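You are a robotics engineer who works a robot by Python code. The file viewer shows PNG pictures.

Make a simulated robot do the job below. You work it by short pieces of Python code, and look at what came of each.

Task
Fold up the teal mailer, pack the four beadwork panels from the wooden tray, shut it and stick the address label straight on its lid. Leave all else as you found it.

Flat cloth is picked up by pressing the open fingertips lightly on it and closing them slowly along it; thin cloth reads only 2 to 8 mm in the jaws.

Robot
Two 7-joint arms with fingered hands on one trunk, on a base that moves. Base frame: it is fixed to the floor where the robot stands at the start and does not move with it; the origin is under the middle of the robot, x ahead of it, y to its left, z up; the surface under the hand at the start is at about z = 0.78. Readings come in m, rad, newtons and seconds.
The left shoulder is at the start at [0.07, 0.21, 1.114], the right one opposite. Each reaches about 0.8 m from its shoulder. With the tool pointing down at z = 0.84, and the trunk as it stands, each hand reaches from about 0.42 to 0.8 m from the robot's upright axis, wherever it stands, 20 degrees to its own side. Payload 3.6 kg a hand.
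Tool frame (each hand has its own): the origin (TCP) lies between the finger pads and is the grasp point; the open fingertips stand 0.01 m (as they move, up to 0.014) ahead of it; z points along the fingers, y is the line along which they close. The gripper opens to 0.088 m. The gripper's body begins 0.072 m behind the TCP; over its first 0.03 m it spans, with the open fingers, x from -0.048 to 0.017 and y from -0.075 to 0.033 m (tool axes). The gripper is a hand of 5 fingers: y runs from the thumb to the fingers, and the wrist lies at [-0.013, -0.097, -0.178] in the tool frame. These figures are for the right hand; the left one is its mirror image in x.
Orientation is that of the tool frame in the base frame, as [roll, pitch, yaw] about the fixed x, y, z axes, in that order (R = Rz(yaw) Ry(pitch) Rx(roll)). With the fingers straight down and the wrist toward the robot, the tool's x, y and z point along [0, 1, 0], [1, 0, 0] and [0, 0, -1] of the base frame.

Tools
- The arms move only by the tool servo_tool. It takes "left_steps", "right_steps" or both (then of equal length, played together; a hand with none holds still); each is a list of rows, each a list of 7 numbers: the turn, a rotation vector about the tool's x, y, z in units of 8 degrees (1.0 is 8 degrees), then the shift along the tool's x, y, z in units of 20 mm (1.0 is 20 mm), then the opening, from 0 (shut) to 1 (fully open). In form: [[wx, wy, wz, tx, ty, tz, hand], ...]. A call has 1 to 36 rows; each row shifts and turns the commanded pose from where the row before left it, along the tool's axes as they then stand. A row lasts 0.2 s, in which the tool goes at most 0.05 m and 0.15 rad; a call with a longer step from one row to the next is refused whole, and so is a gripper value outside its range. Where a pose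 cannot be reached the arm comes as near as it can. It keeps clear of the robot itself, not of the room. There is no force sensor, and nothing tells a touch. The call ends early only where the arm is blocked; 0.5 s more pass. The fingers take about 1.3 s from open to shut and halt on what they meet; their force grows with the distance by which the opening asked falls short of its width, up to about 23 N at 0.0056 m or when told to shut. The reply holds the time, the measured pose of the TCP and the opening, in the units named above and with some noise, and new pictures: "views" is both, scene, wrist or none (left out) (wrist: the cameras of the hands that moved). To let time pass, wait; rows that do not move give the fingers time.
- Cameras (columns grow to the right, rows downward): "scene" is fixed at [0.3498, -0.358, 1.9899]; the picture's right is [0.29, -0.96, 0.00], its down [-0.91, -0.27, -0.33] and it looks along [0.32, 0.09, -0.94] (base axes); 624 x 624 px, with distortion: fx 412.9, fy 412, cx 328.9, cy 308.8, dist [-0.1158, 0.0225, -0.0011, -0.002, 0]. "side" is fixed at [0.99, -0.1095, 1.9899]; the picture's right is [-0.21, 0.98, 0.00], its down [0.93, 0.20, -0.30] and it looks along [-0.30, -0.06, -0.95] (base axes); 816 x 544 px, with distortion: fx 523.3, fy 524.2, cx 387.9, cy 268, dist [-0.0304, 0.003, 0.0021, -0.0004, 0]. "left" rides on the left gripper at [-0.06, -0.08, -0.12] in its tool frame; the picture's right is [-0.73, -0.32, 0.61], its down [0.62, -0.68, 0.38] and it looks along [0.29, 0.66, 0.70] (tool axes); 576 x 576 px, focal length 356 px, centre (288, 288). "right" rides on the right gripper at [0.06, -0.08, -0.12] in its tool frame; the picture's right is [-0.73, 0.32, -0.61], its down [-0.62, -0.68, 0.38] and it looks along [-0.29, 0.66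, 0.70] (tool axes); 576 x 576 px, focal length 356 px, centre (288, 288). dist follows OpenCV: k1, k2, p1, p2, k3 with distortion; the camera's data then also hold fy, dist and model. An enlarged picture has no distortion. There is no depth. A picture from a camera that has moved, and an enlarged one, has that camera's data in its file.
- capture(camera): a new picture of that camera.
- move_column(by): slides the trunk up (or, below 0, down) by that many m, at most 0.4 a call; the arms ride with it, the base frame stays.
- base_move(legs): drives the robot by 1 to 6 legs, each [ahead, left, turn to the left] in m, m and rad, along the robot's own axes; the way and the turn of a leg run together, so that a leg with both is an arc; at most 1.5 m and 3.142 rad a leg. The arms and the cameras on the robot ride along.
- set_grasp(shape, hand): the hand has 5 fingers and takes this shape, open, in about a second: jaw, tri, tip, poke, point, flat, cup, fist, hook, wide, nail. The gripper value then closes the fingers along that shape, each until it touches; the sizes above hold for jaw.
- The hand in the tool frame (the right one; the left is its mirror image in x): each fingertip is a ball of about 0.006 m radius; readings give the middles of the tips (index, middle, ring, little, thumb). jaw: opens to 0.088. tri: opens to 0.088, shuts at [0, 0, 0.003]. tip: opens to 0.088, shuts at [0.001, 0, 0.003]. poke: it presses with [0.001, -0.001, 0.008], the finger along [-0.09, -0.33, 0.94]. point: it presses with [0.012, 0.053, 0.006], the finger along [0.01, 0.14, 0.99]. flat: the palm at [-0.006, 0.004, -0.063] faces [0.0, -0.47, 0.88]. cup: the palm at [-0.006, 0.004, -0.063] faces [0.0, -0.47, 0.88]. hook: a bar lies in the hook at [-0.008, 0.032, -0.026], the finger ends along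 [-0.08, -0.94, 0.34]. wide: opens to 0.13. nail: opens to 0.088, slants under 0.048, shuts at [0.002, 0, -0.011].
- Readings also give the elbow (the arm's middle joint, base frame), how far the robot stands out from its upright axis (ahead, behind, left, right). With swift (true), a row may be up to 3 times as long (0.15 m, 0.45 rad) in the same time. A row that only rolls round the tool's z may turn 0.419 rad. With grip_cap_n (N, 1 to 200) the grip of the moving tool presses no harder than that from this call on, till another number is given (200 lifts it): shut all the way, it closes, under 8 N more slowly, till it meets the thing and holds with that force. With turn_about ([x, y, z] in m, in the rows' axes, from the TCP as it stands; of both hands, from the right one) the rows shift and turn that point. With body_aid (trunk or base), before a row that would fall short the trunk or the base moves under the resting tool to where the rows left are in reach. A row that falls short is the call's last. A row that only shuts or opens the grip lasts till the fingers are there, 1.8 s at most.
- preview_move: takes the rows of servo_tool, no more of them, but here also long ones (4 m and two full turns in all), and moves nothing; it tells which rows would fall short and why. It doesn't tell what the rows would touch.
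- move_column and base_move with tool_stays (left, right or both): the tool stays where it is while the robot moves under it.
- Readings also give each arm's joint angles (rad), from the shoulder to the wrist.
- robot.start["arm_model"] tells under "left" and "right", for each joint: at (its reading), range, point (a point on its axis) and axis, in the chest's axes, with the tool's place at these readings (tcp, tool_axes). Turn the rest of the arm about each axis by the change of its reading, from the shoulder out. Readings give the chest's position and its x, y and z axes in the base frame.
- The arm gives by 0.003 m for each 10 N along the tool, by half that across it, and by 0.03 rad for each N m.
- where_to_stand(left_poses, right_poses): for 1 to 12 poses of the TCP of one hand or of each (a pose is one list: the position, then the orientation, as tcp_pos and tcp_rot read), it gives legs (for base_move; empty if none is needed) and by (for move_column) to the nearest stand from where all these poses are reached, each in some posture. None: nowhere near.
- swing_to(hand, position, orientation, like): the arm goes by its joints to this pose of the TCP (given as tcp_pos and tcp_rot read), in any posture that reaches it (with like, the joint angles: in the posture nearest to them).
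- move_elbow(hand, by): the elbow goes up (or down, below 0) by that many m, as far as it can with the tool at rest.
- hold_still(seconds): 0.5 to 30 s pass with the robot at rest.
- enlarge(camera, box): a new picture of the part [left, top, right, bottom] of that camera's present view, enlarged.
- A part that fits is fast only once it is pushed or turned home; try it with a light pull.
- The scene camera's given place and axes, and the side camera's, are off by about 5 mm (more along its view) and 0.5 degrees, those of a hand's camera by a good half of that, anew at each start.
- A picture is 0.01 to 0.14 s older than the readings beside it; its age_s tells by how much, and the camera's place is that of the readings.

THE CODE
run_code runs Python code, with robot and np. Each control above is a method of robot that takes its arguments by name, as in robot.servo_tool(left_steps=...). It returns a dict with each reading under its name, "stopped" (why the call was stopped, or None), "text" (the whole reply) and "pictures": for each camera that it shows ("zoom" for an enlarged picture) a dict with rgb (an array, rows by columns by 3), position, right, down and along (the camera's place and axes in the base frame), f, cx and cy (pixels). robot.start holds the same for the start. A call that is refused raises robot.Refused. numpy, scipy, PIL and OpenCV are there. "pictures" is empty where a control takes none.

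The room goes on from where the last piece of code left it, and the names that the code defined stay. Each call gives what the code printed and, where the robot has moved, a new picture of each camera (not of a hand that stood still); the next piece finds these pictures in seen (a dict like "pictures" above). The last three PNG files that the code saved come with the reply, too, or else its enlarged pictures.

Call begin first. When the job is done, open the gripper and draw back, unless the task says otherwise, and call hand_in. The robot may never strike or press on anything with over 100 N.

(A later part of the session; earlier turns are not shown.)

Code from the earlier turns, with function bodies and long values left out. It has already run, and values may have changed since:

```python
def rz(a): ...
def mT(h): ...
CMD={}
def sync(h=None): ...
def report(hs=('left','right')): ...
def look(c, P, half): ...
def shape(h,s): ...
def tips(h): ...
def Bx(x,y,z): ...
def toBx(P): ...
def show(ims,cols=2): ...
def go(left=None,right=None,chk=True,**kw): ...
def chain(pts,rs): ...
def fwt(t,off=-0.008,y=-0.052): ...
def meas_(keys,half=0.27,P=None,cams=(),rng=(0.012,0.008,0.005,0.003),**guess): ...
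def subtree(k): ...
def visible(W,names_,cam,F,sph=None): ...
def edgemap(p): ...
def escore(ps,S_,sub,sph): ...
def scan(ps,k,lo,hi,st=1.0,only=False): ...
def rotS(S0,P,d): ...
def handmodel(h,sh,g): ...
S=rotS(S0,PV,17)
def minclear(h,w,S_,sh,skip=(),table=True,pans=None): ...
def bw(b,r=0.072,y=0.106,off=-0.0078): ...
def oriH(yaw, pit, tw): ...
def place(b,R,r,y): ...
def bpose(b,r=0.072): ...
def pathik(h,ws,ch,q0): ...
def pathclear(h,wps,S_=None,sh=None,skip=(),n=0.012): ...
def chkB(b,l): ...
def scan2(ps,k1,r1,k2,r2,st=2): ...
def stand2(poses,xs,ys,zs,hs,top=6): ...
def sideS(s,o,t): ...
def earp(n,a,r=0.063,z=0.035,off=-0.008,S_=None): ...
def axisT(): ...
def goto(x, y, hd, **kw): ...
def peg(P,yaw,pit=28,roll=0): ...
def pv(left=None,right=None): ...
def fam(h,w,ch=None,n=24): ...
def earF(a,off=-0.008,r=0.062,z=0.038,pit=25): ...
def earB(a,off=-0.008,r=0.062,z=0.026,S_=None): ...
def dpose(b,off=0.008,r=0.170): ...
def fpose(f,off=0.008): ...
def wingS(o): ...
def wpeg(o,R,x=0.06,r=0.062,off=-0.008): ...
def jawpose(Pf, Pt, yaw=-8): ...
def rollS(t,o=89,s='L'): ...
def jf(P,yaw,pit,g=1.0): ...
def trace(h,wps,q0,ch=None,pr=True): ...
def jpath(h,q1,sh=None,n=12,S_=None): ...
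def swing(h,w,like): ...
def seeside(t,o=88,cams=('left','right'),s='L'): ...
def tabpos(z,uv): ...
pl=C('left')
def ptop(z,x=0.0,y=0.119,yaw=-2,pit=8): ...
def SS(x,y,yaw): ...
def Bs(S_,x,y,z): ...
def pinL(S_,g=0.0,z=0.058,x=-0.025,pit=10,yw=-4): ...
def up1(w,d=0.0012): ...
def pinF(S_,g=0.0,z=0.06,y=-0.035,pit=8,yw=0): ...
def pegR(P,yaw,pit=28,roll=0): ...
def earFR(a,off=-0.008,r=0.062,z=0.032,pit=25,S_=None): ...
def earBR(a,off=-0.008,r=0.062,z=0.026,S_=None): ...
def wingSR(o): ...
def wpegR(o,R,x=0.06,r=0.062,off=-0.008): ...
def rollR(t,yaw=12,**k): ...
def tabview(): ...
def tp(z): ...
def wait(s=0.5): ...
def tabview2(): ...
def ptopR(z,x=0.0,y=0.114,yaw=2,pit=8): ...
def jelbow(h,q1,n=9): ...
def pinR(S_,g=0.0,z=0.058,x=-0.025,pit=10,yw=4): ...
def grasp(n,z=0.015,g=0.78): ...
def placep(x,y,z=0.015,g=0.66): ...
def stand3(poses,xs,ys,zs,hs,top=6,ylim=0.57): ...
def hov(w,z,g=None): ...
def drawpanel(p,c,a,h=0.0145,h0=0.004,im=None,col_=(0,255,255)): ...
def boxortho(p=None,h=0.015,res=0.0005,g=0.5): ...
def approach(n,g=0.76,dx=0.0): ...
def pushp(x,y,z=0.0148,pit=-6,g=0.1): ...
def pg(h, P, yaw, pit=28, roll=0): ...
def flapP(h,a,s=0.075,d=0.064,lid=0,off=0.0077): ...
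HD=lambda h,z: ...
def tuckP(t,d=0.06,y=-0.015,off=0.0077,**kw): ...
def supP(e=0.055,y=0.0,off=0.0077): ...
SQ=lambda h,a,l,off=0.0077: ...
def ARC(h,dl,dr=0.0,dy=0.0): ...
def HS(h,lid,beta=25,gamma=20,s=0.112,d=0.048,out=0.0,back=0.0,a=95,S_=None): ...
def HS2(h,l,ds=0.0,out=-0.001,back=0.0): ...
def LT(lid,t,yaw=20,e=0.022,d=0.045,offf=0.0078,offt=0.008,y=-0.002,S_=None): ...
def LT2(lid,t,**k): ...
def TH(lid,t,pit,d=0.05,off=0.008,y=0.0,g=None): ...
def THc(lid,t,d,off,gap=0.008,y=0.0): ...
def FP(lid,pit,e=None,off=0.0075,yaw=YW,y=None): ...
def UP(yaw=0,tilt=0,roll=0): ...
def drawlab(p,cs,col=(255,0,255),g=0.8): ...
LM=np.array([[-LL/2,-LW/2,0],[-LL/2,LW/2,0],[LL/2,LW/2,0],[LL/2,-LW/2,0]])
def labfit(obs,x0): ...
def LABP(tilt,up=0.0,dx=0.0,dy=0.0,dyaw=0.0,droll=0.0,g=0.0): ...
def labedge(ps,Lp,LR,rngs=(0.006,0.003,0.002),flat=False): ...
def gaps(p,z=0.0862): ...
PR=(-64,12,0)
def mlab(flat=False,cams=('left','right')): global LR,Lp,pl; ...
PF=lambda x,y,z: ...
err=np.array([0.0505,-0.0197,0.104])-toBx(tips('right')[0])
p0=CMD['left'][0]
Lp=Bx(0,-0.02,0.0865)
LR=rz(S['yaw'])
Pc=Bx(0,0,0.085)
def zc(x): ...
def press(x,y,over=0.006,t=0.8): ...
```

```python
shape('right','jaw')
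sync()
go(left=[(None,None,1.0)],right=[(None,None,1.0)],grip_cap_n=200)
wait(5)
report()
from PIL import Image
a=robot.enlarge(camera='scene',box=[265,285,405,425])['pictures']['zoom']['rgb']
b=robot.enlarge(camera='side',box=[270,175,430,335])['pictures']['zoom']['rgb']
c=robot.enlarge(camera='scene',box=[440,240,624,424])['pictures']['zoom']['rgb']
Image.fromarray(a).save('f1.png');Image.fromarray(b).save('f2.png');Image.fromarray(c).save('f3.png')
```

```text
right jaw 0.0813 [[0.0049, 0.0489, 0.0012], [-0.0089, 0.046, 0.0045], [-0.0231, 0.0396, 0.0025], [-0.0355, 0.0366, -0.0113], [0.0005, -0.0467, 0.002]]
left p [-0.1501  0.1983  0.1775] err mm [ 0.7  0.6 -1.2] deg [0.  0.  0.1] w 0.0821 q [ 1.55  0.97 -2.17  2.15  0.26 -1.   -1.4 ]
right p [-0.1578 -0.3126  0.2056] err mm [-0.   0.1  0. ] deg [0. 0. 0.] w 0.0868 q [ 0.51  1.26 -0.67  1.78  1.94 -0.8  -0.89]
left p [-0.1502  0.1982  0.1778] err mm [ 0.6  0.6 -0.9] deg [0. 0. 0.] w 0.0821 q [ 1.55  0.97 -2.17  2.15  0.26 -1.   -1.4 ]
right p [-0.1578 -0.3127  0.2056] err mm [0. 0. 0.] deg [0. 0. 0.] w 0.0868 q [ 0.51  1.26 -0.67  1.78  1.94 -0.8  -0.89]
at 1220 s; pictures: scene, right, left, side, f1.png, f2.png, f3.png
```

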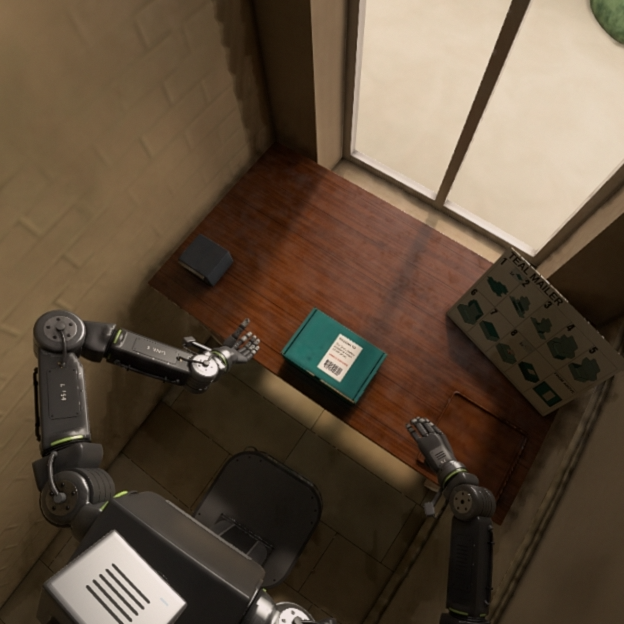

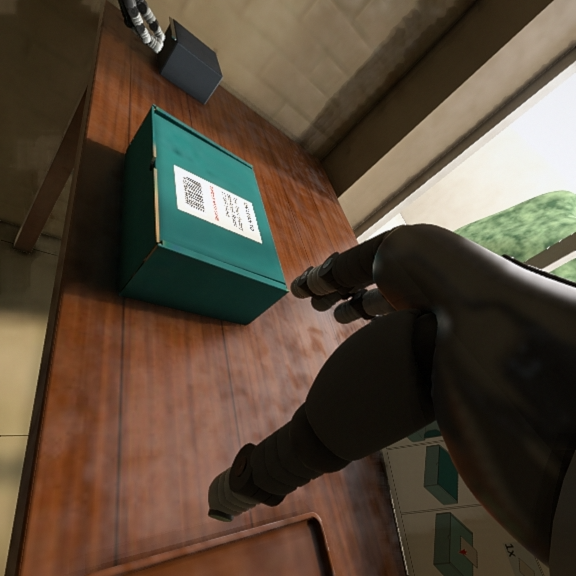

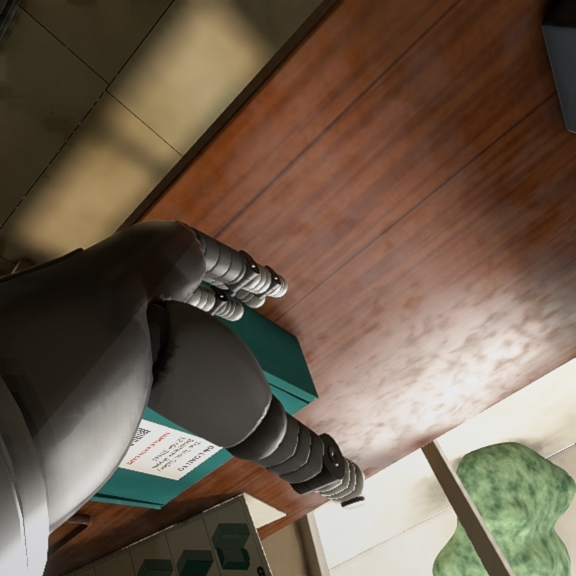

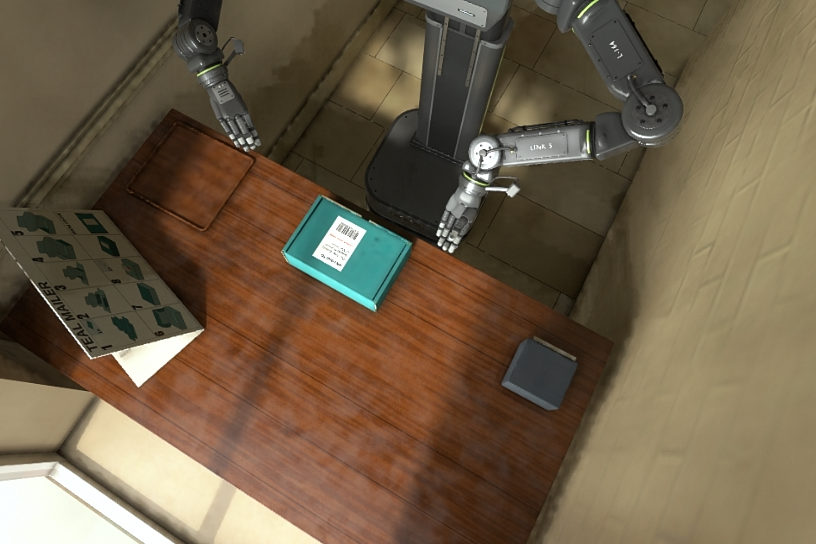

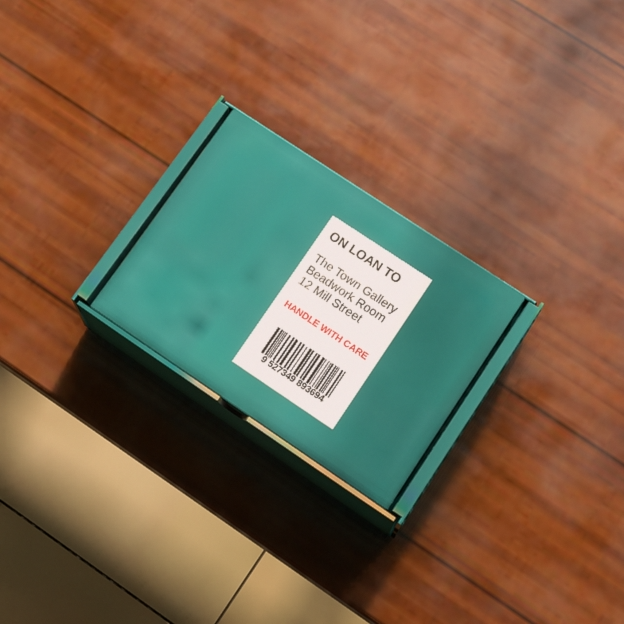

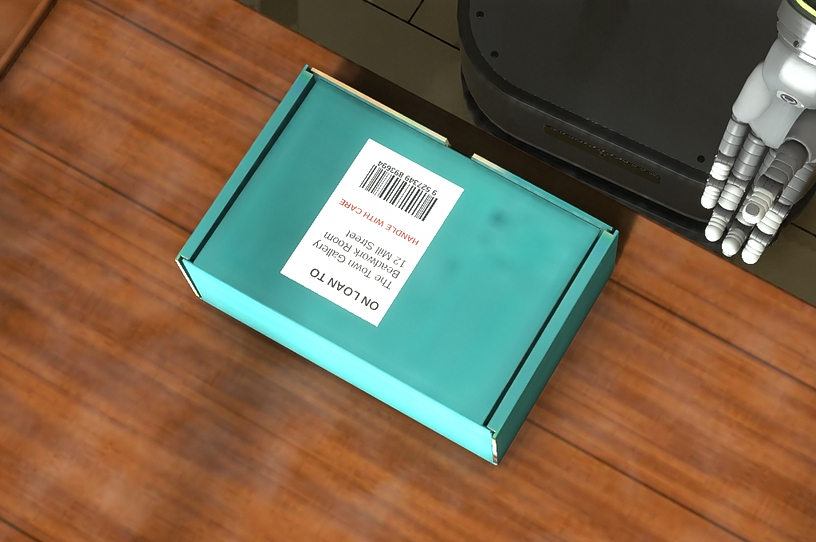

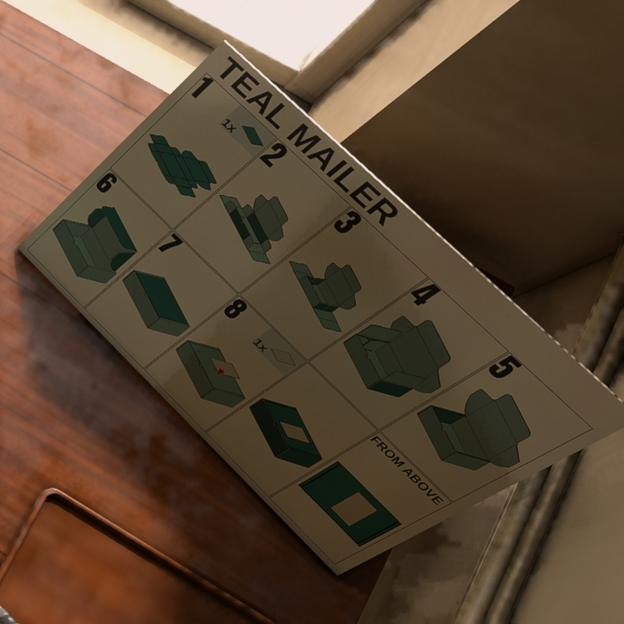

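```python
shape('right','point'); sync()
print(PR, zc(0.0))
go(right=[PF(-0.02,-0.16,0.17),PF(0.0,-0.10,0.13)],v=0.03)
cs0=mlab(flat=True,cams=('right',))
report()
```

```text
right point 0.0 [[0.0108, 0.0528, 0.001], [-0.008, -0.0071, -0.0436], [-0.0211, -0.0094, -0.0489], [-0.0306, -0.0086, -0.0506], [0.0155, 0.0281, -0.0233]]
(-64, 12, 0) 0.0912
right p [-0.0742 -0.1625  0.1173] err mm [-0.3  1.5 -0.9] deg [-0.1 -0.1  0.1] w 0.0 q [ 0.77  0.68 -0.92  1.38  1.53 -0.83 -0.78]
n 208 med mm 0.54 centre [-0.0014 -0.0196  0.0837] rpy [ 0.47 -1.66  0.13]
[[-0.0584, -0.0579, 0.0818], [-0.0586, 0.0183, 0.0824], [0.0556, 0.0186, 0.0857], [0.0558, -0.0576, 0.0851]] far edge yaw 0.14
left p [-0.151   0.1989  0.1786] err mm [-0.8  0.7  0.8] deg [-0.1  0.1 -0.1] w 0.0821 q [ 1.55  0.97 -2.17  2.16  0.26 -1.   -1.4 ]
right p [-0.0742 -0.1625  0.1173] err mm [-0.3  1.5 -0.9] deg [-0.1 -0.1  0.1] w 0.0 q [ 0.77  0.68 -0.92  1.38  1.53 -0.83 -0.78]
at 1223 s; pictures: scene, right, side, 2252_zoom.png, 2254_zoom.png
```

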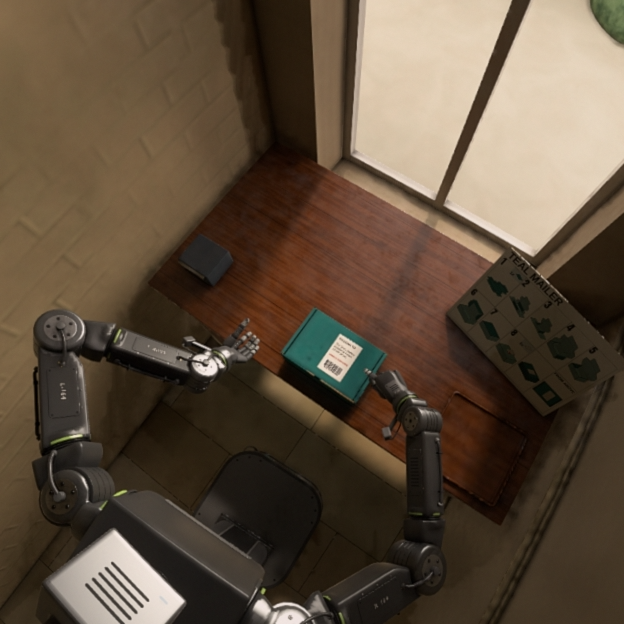

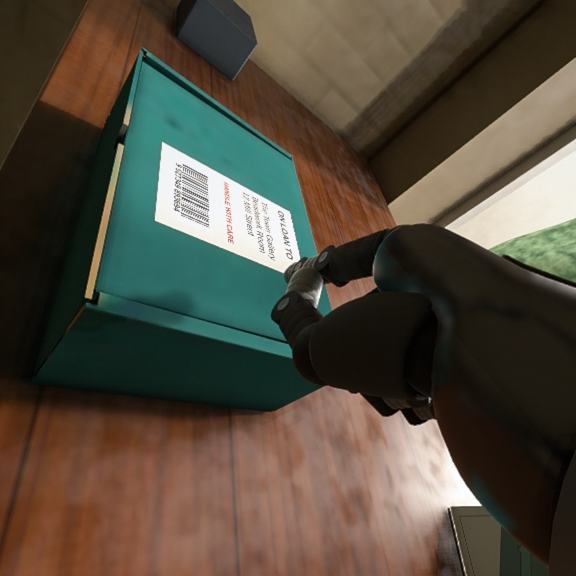

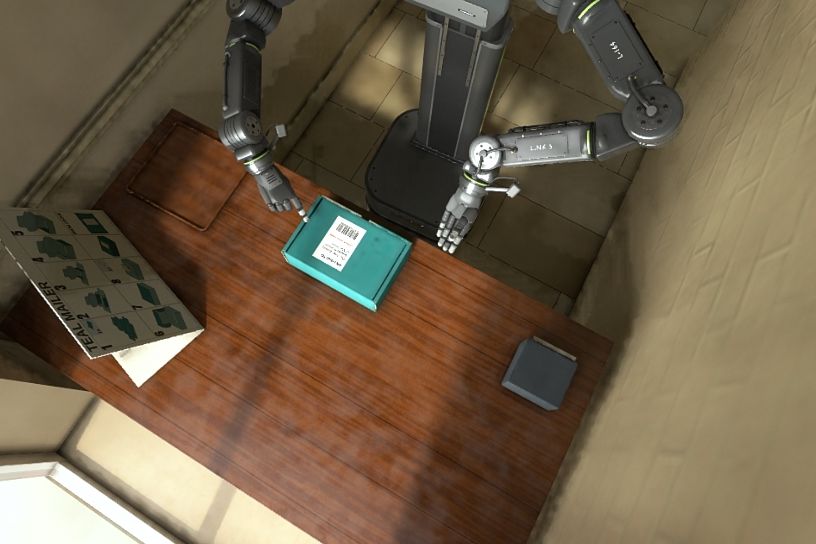

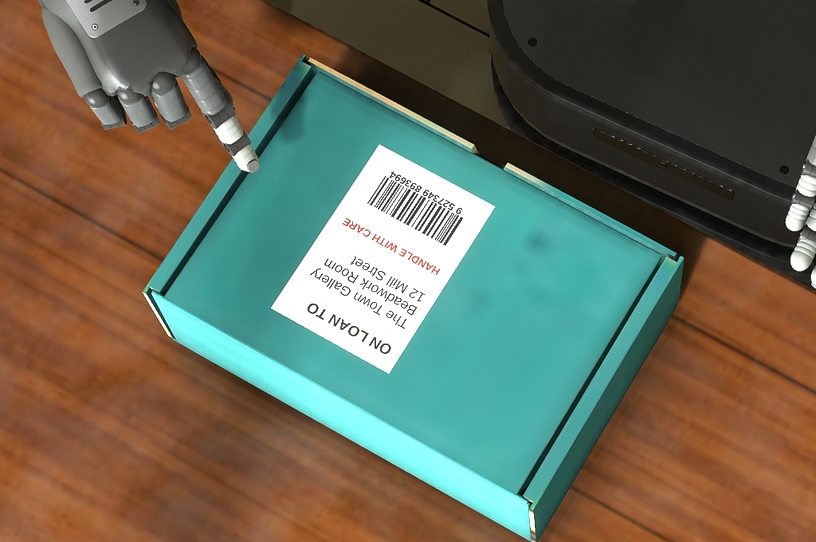

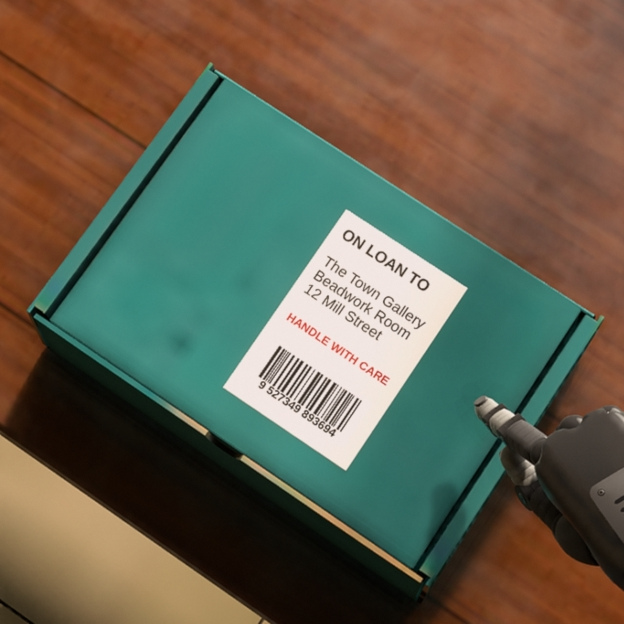

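```python
x=0.0;y=-0.017
go(right=[PF(x,y,zc(x)+0.012)],v=0.02,quiet=True)
go(right=[PF(x,y,zc(x)-0.0035)],v=0.004,quiet=True); wait(0.6)
print(np.round(toBx(tips('right')[0]),4),'give',np.round((mT('right')[0]-CMD['right'][0])*1000,1))
go(right=[PF(x,y-0.007,zc(x)-0.0035)],v=0.002,quiet=True); wait(0.5)
print(np.round(toBx(tips('right')[0]),4),'give',np.round((mT('right')[0]-CMD['right'][0])*1000,1))
go(right=[PF(x,y-0.007,zc(x)+0.010)],v=0.005,quiet=True)
go(right=[PF(0.0,-0.10,0.13)],v=0.03,quiet=True); wait(0.5)
cs1=mlab(flat=True,cams=('right',))
print(np.round((cs1-cs0)*1000,1))
```

```text
[-0.0001 -0.0169  0.0895] give [ 0.3  1.2 -1.1]
[-0.0006 -0.0217  0.0867] give [-0.8  1.2 -0.5]
n 208 med mm 0.45 centre [-0.0014 -0.0196  0.0836] rpy [ 0.35 -1.66  0.15]
[[-0.0584, -0.0579, 0.0817], [-0.0586, 0.0183, 0.0822], [0.0556, 0.0186, 0.0855], [0.0558, -0.0576, 0.0851]] far edge yaw 0.16
[[ 0.  -0.  -0. ]
 [-0.  -0.  -0.2]
 [-0.   0.  -0.2]
 [ 0.   0.   0. ]]
at 1231 s; pictures: scene, right, side, 2271_zoom.png, 2273_zoom.png
```

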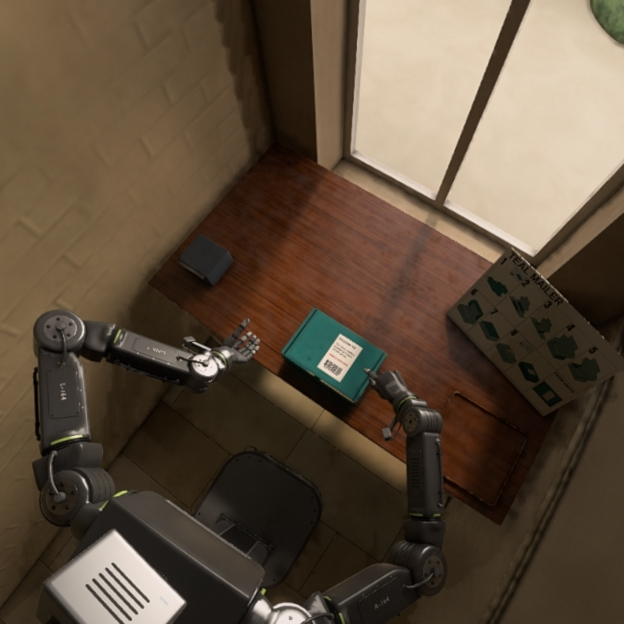

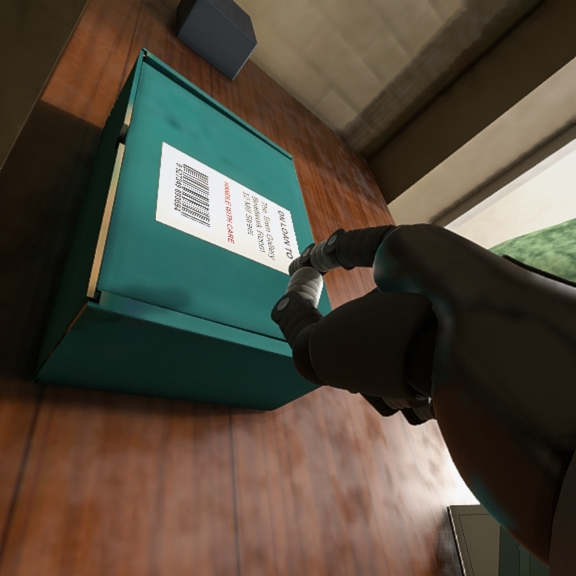

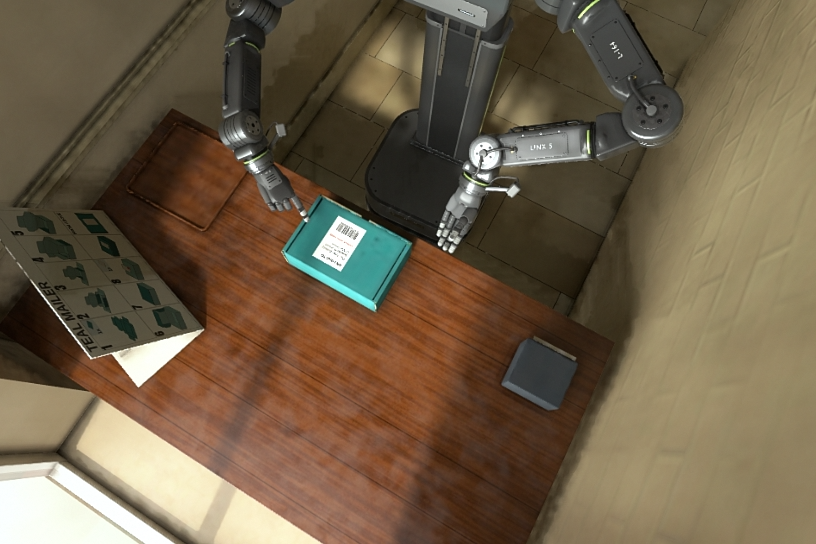

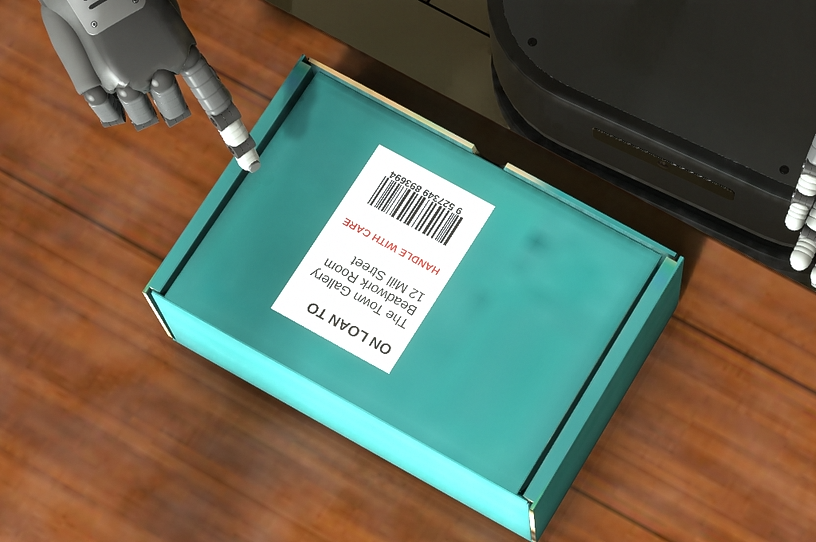

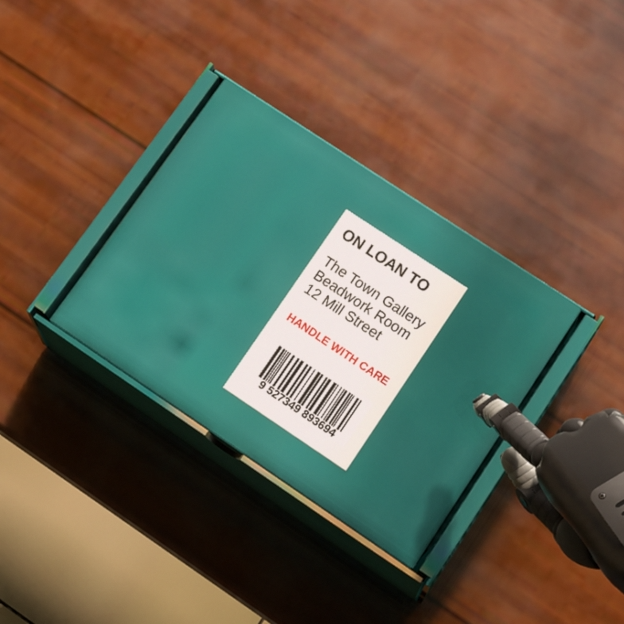

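```python
x=0.0;y=-0.017
def rd(): print(np.round(toBx(tips('right')[0]),4),'give',np.round((mT('right')[0]-CMD['right'][0])*1000,1))
go(right=[PF(x,y,zc(x)+0.012)],v=0.02,quiet=True); wait(0.5); rd()
go(right=[PF(x,y,zc(x)-0.006)],v=0.004,quiet=True); wait(0.8); rd()
go(right=[PF(x,y-0.007,zc(x)-0.006)],v=0.002,quiet=True); wait(0.6); rd()
z=look('scene',Pc,0.16)
go(right=[PF(x,y-0.007,zc(x)+0.010)],v=0.005,quiet=True); rd()
go(right=[PF(0.0,-0.10,0.13)],v=0.03,quiet=True); wait(0.5)
cs1=mlab(flat=True,cams=('right',))
print(np.round((cs1-cs0)*1000,1))
```

```text
[ 0.0002 -0.0175  0.1024] give [-0.8  0.8  0.3]
[-0.0003 -0.0162  0.0883] give [-0.1  1.   1.5]
[ 0.0009 -0.0225  0.0877] give [0.5 3.  2. ]
[-0.0009 -0.0261  0.0994] give [-1.   0.8  0.1]
n 208 med mm 0.32 centre [-0.0015 -0.0201  0.0815] rpy [ 0.53 -1.83  0.23]
[[-0.0584, -0.0584, 0.0793], [-0.0588, 0.0178, 0.08], [0.0555, 0.0183, 0.0837], [0.0558, -0.0579, 0.083]] far edge yaw 0.25
[[-0.  -0.5 -2.5]
 [-0.2 -0.5 -2.4]
 [-0.2 -0.3 -2. ]
 [-0.  -0.3 -2.1]]
at 1241 s; pictures: scene, right, side, 2286_zoom.png, 2293_zoom.png, 2295_zoom.png
```

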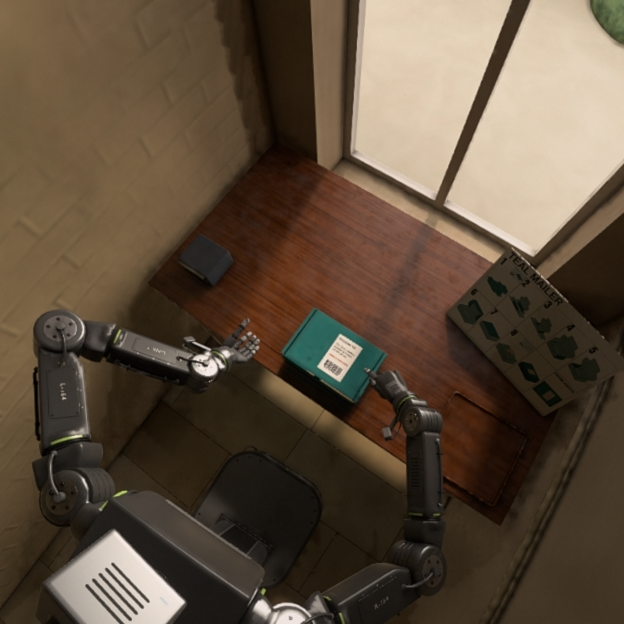

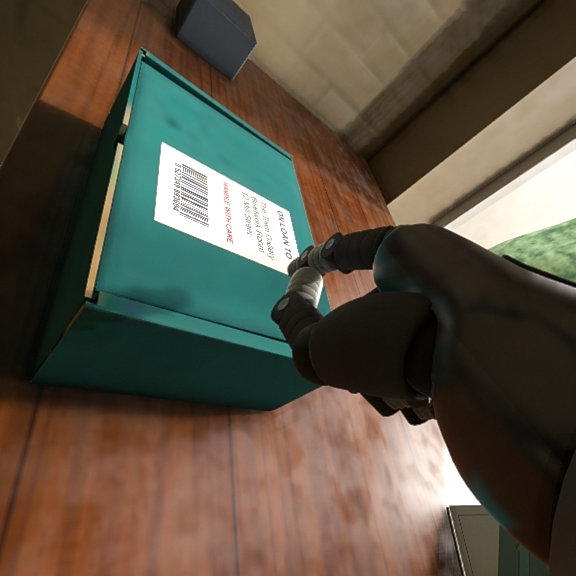

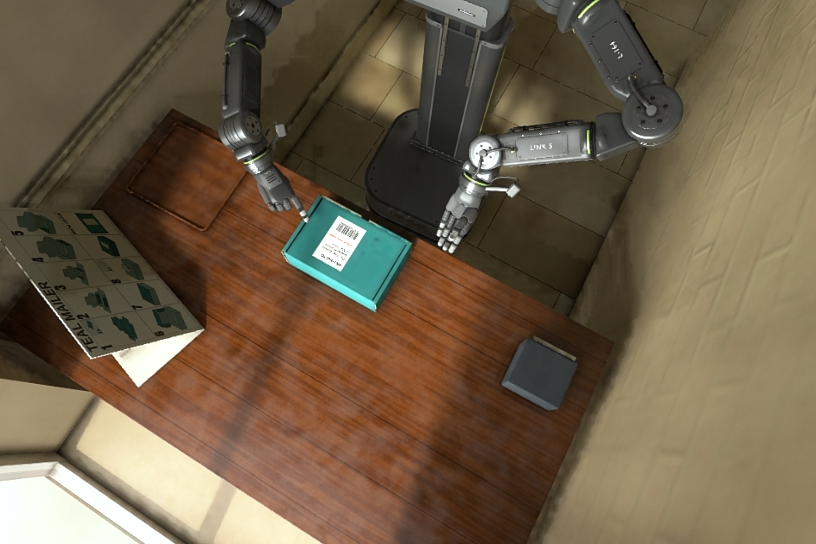

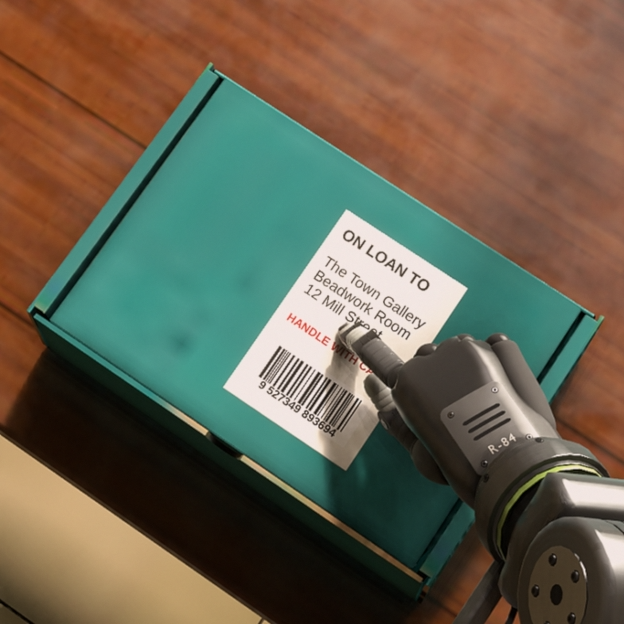

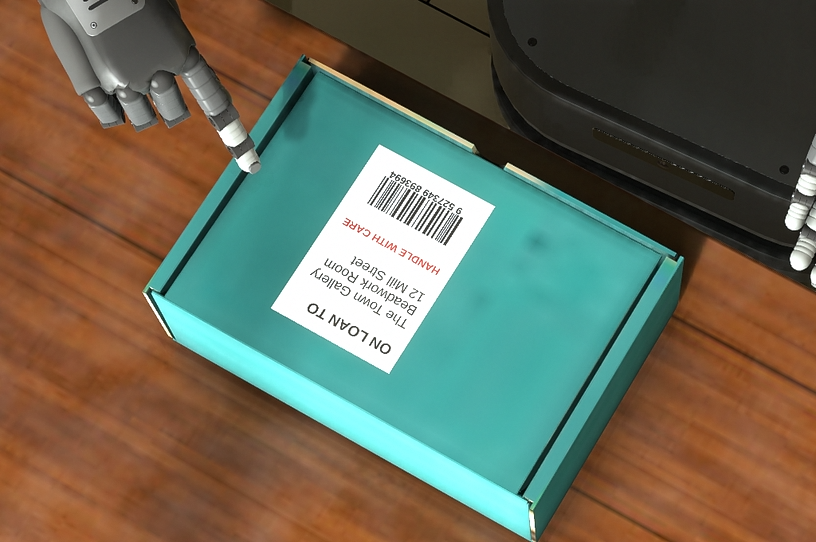

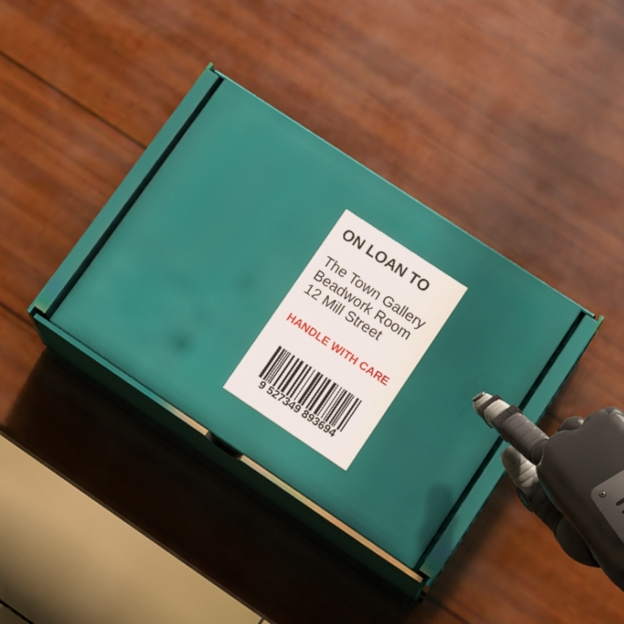

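```python
go(right=[PF(-0.02,-0.16,0.17),pg('right',Bx(-0.08,-0.25,0.22),-60,15,0)],v=0.03)
shape('right','jaw'); sync()
go(left=[(None,None,1.0)],right=[(None,None,1.0)],grip_cap_n=200)
wait(4); report()
a=robot.enlarge(camera='scene',box=[265,285,405,425])
b=robot.enlarge(camera='side',box=[270,175,430,335])
```

```text
right p [-0.159  -0.3114  0.2043] err mm [-0.3  0.2 -1.2] deg [ 0.  -0.2 -0.2] w 0.0 q [ 0.5   1.27 -0.67  1.79  1.94 -0.78 -0.89]
right jaw 0.0807 [[0.0046, 0.0495, 0.0017], [-0.0107, 0.0456, 0.0039], [-0.023, 0.0419, 0.0025], [-0.0359, 0.04, -0.0112], [0.0018, -0.0462, 0.0029]]
left p [-0.1515  0.1989  0.1786] err mm [0. 0. 0.] deg [0. 0. 0.] w 0.0821 q [ 1.55  0.97 -2.17  2.15  0.26 -1.   -1.4 ]
right p [-0.1594 -0.3114  0.2044] err mm [0.1 0.  0. ] deg [0. 0. 0.] w 0.0864 q [ 0.5   1.27 -0.67  1.79  1.94 -0.78 -0.89]
left p [-0.1515  0.1989  0.1786] err mm [0. 0. 0.] deg [0. 0. 0.] w 0.0821 q [ 1.55  0.97 -2.17  2.15  0.26 -1.   -1.4 ]
right p [-0.1594 -0.3114  0.2044] err mm [0.1 0.  0. ] deg [0. 0. 0.] w 0.0864 q [ 0.5   1.27 -0.67  1.79  1.94 -0.78 -0.89]
at 1248 s; pictures: scene, right, side, 2304_zoom.png, 2305_zoom.png
```

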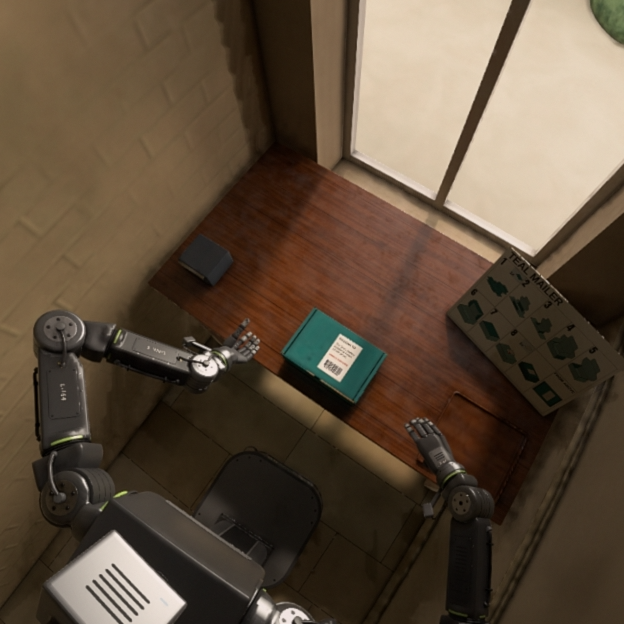

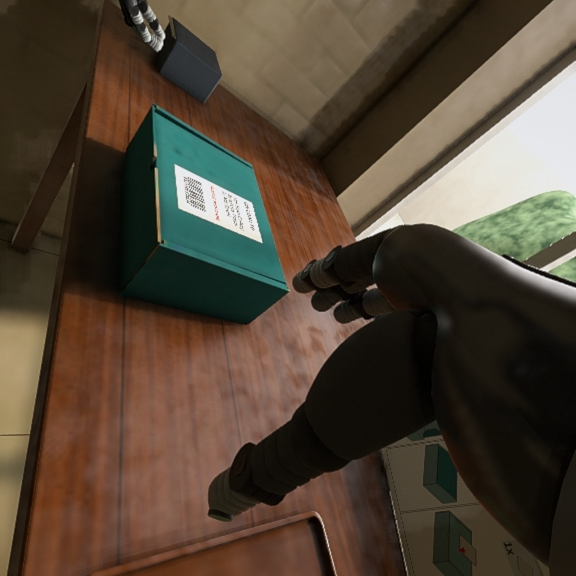

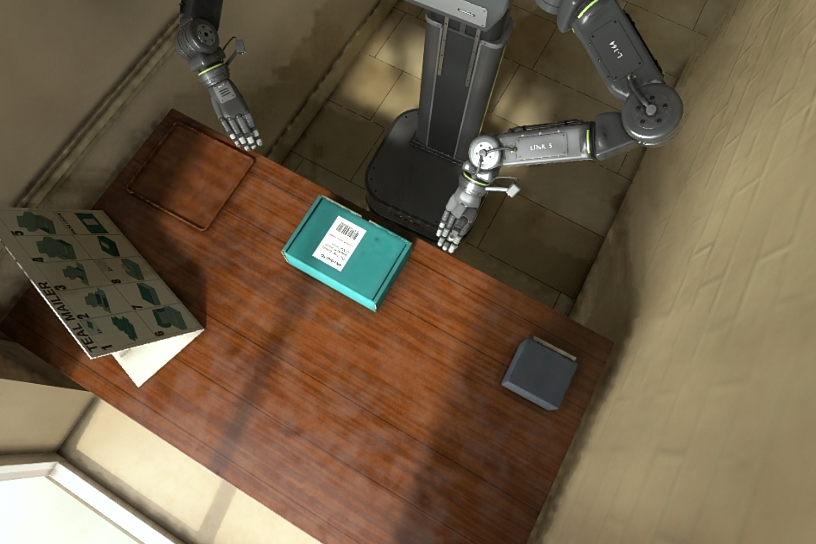

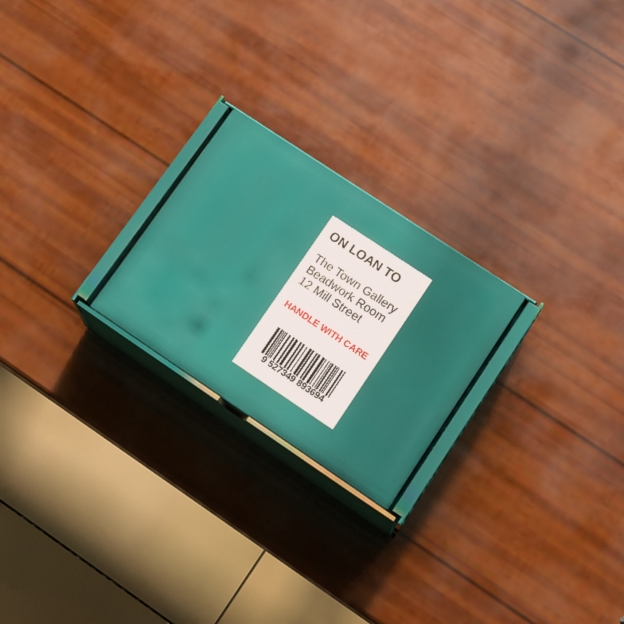

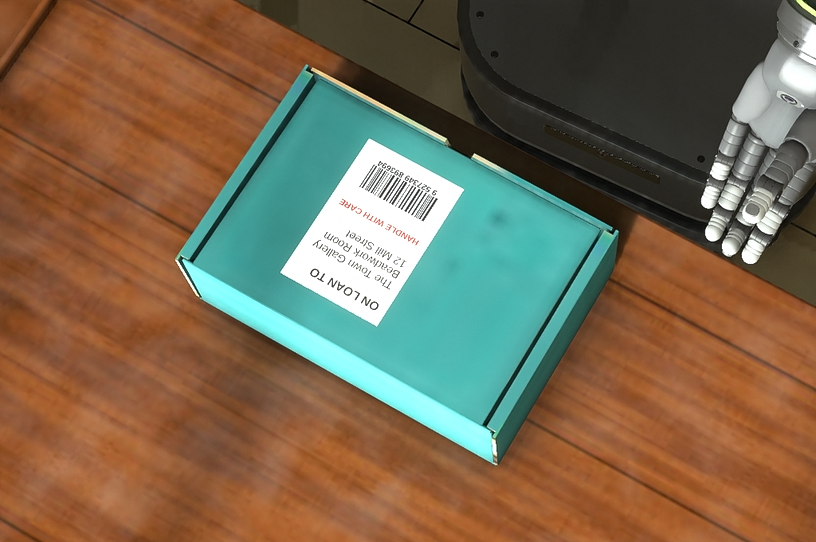

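Request:
hand_in()

```text
Handed in.
```

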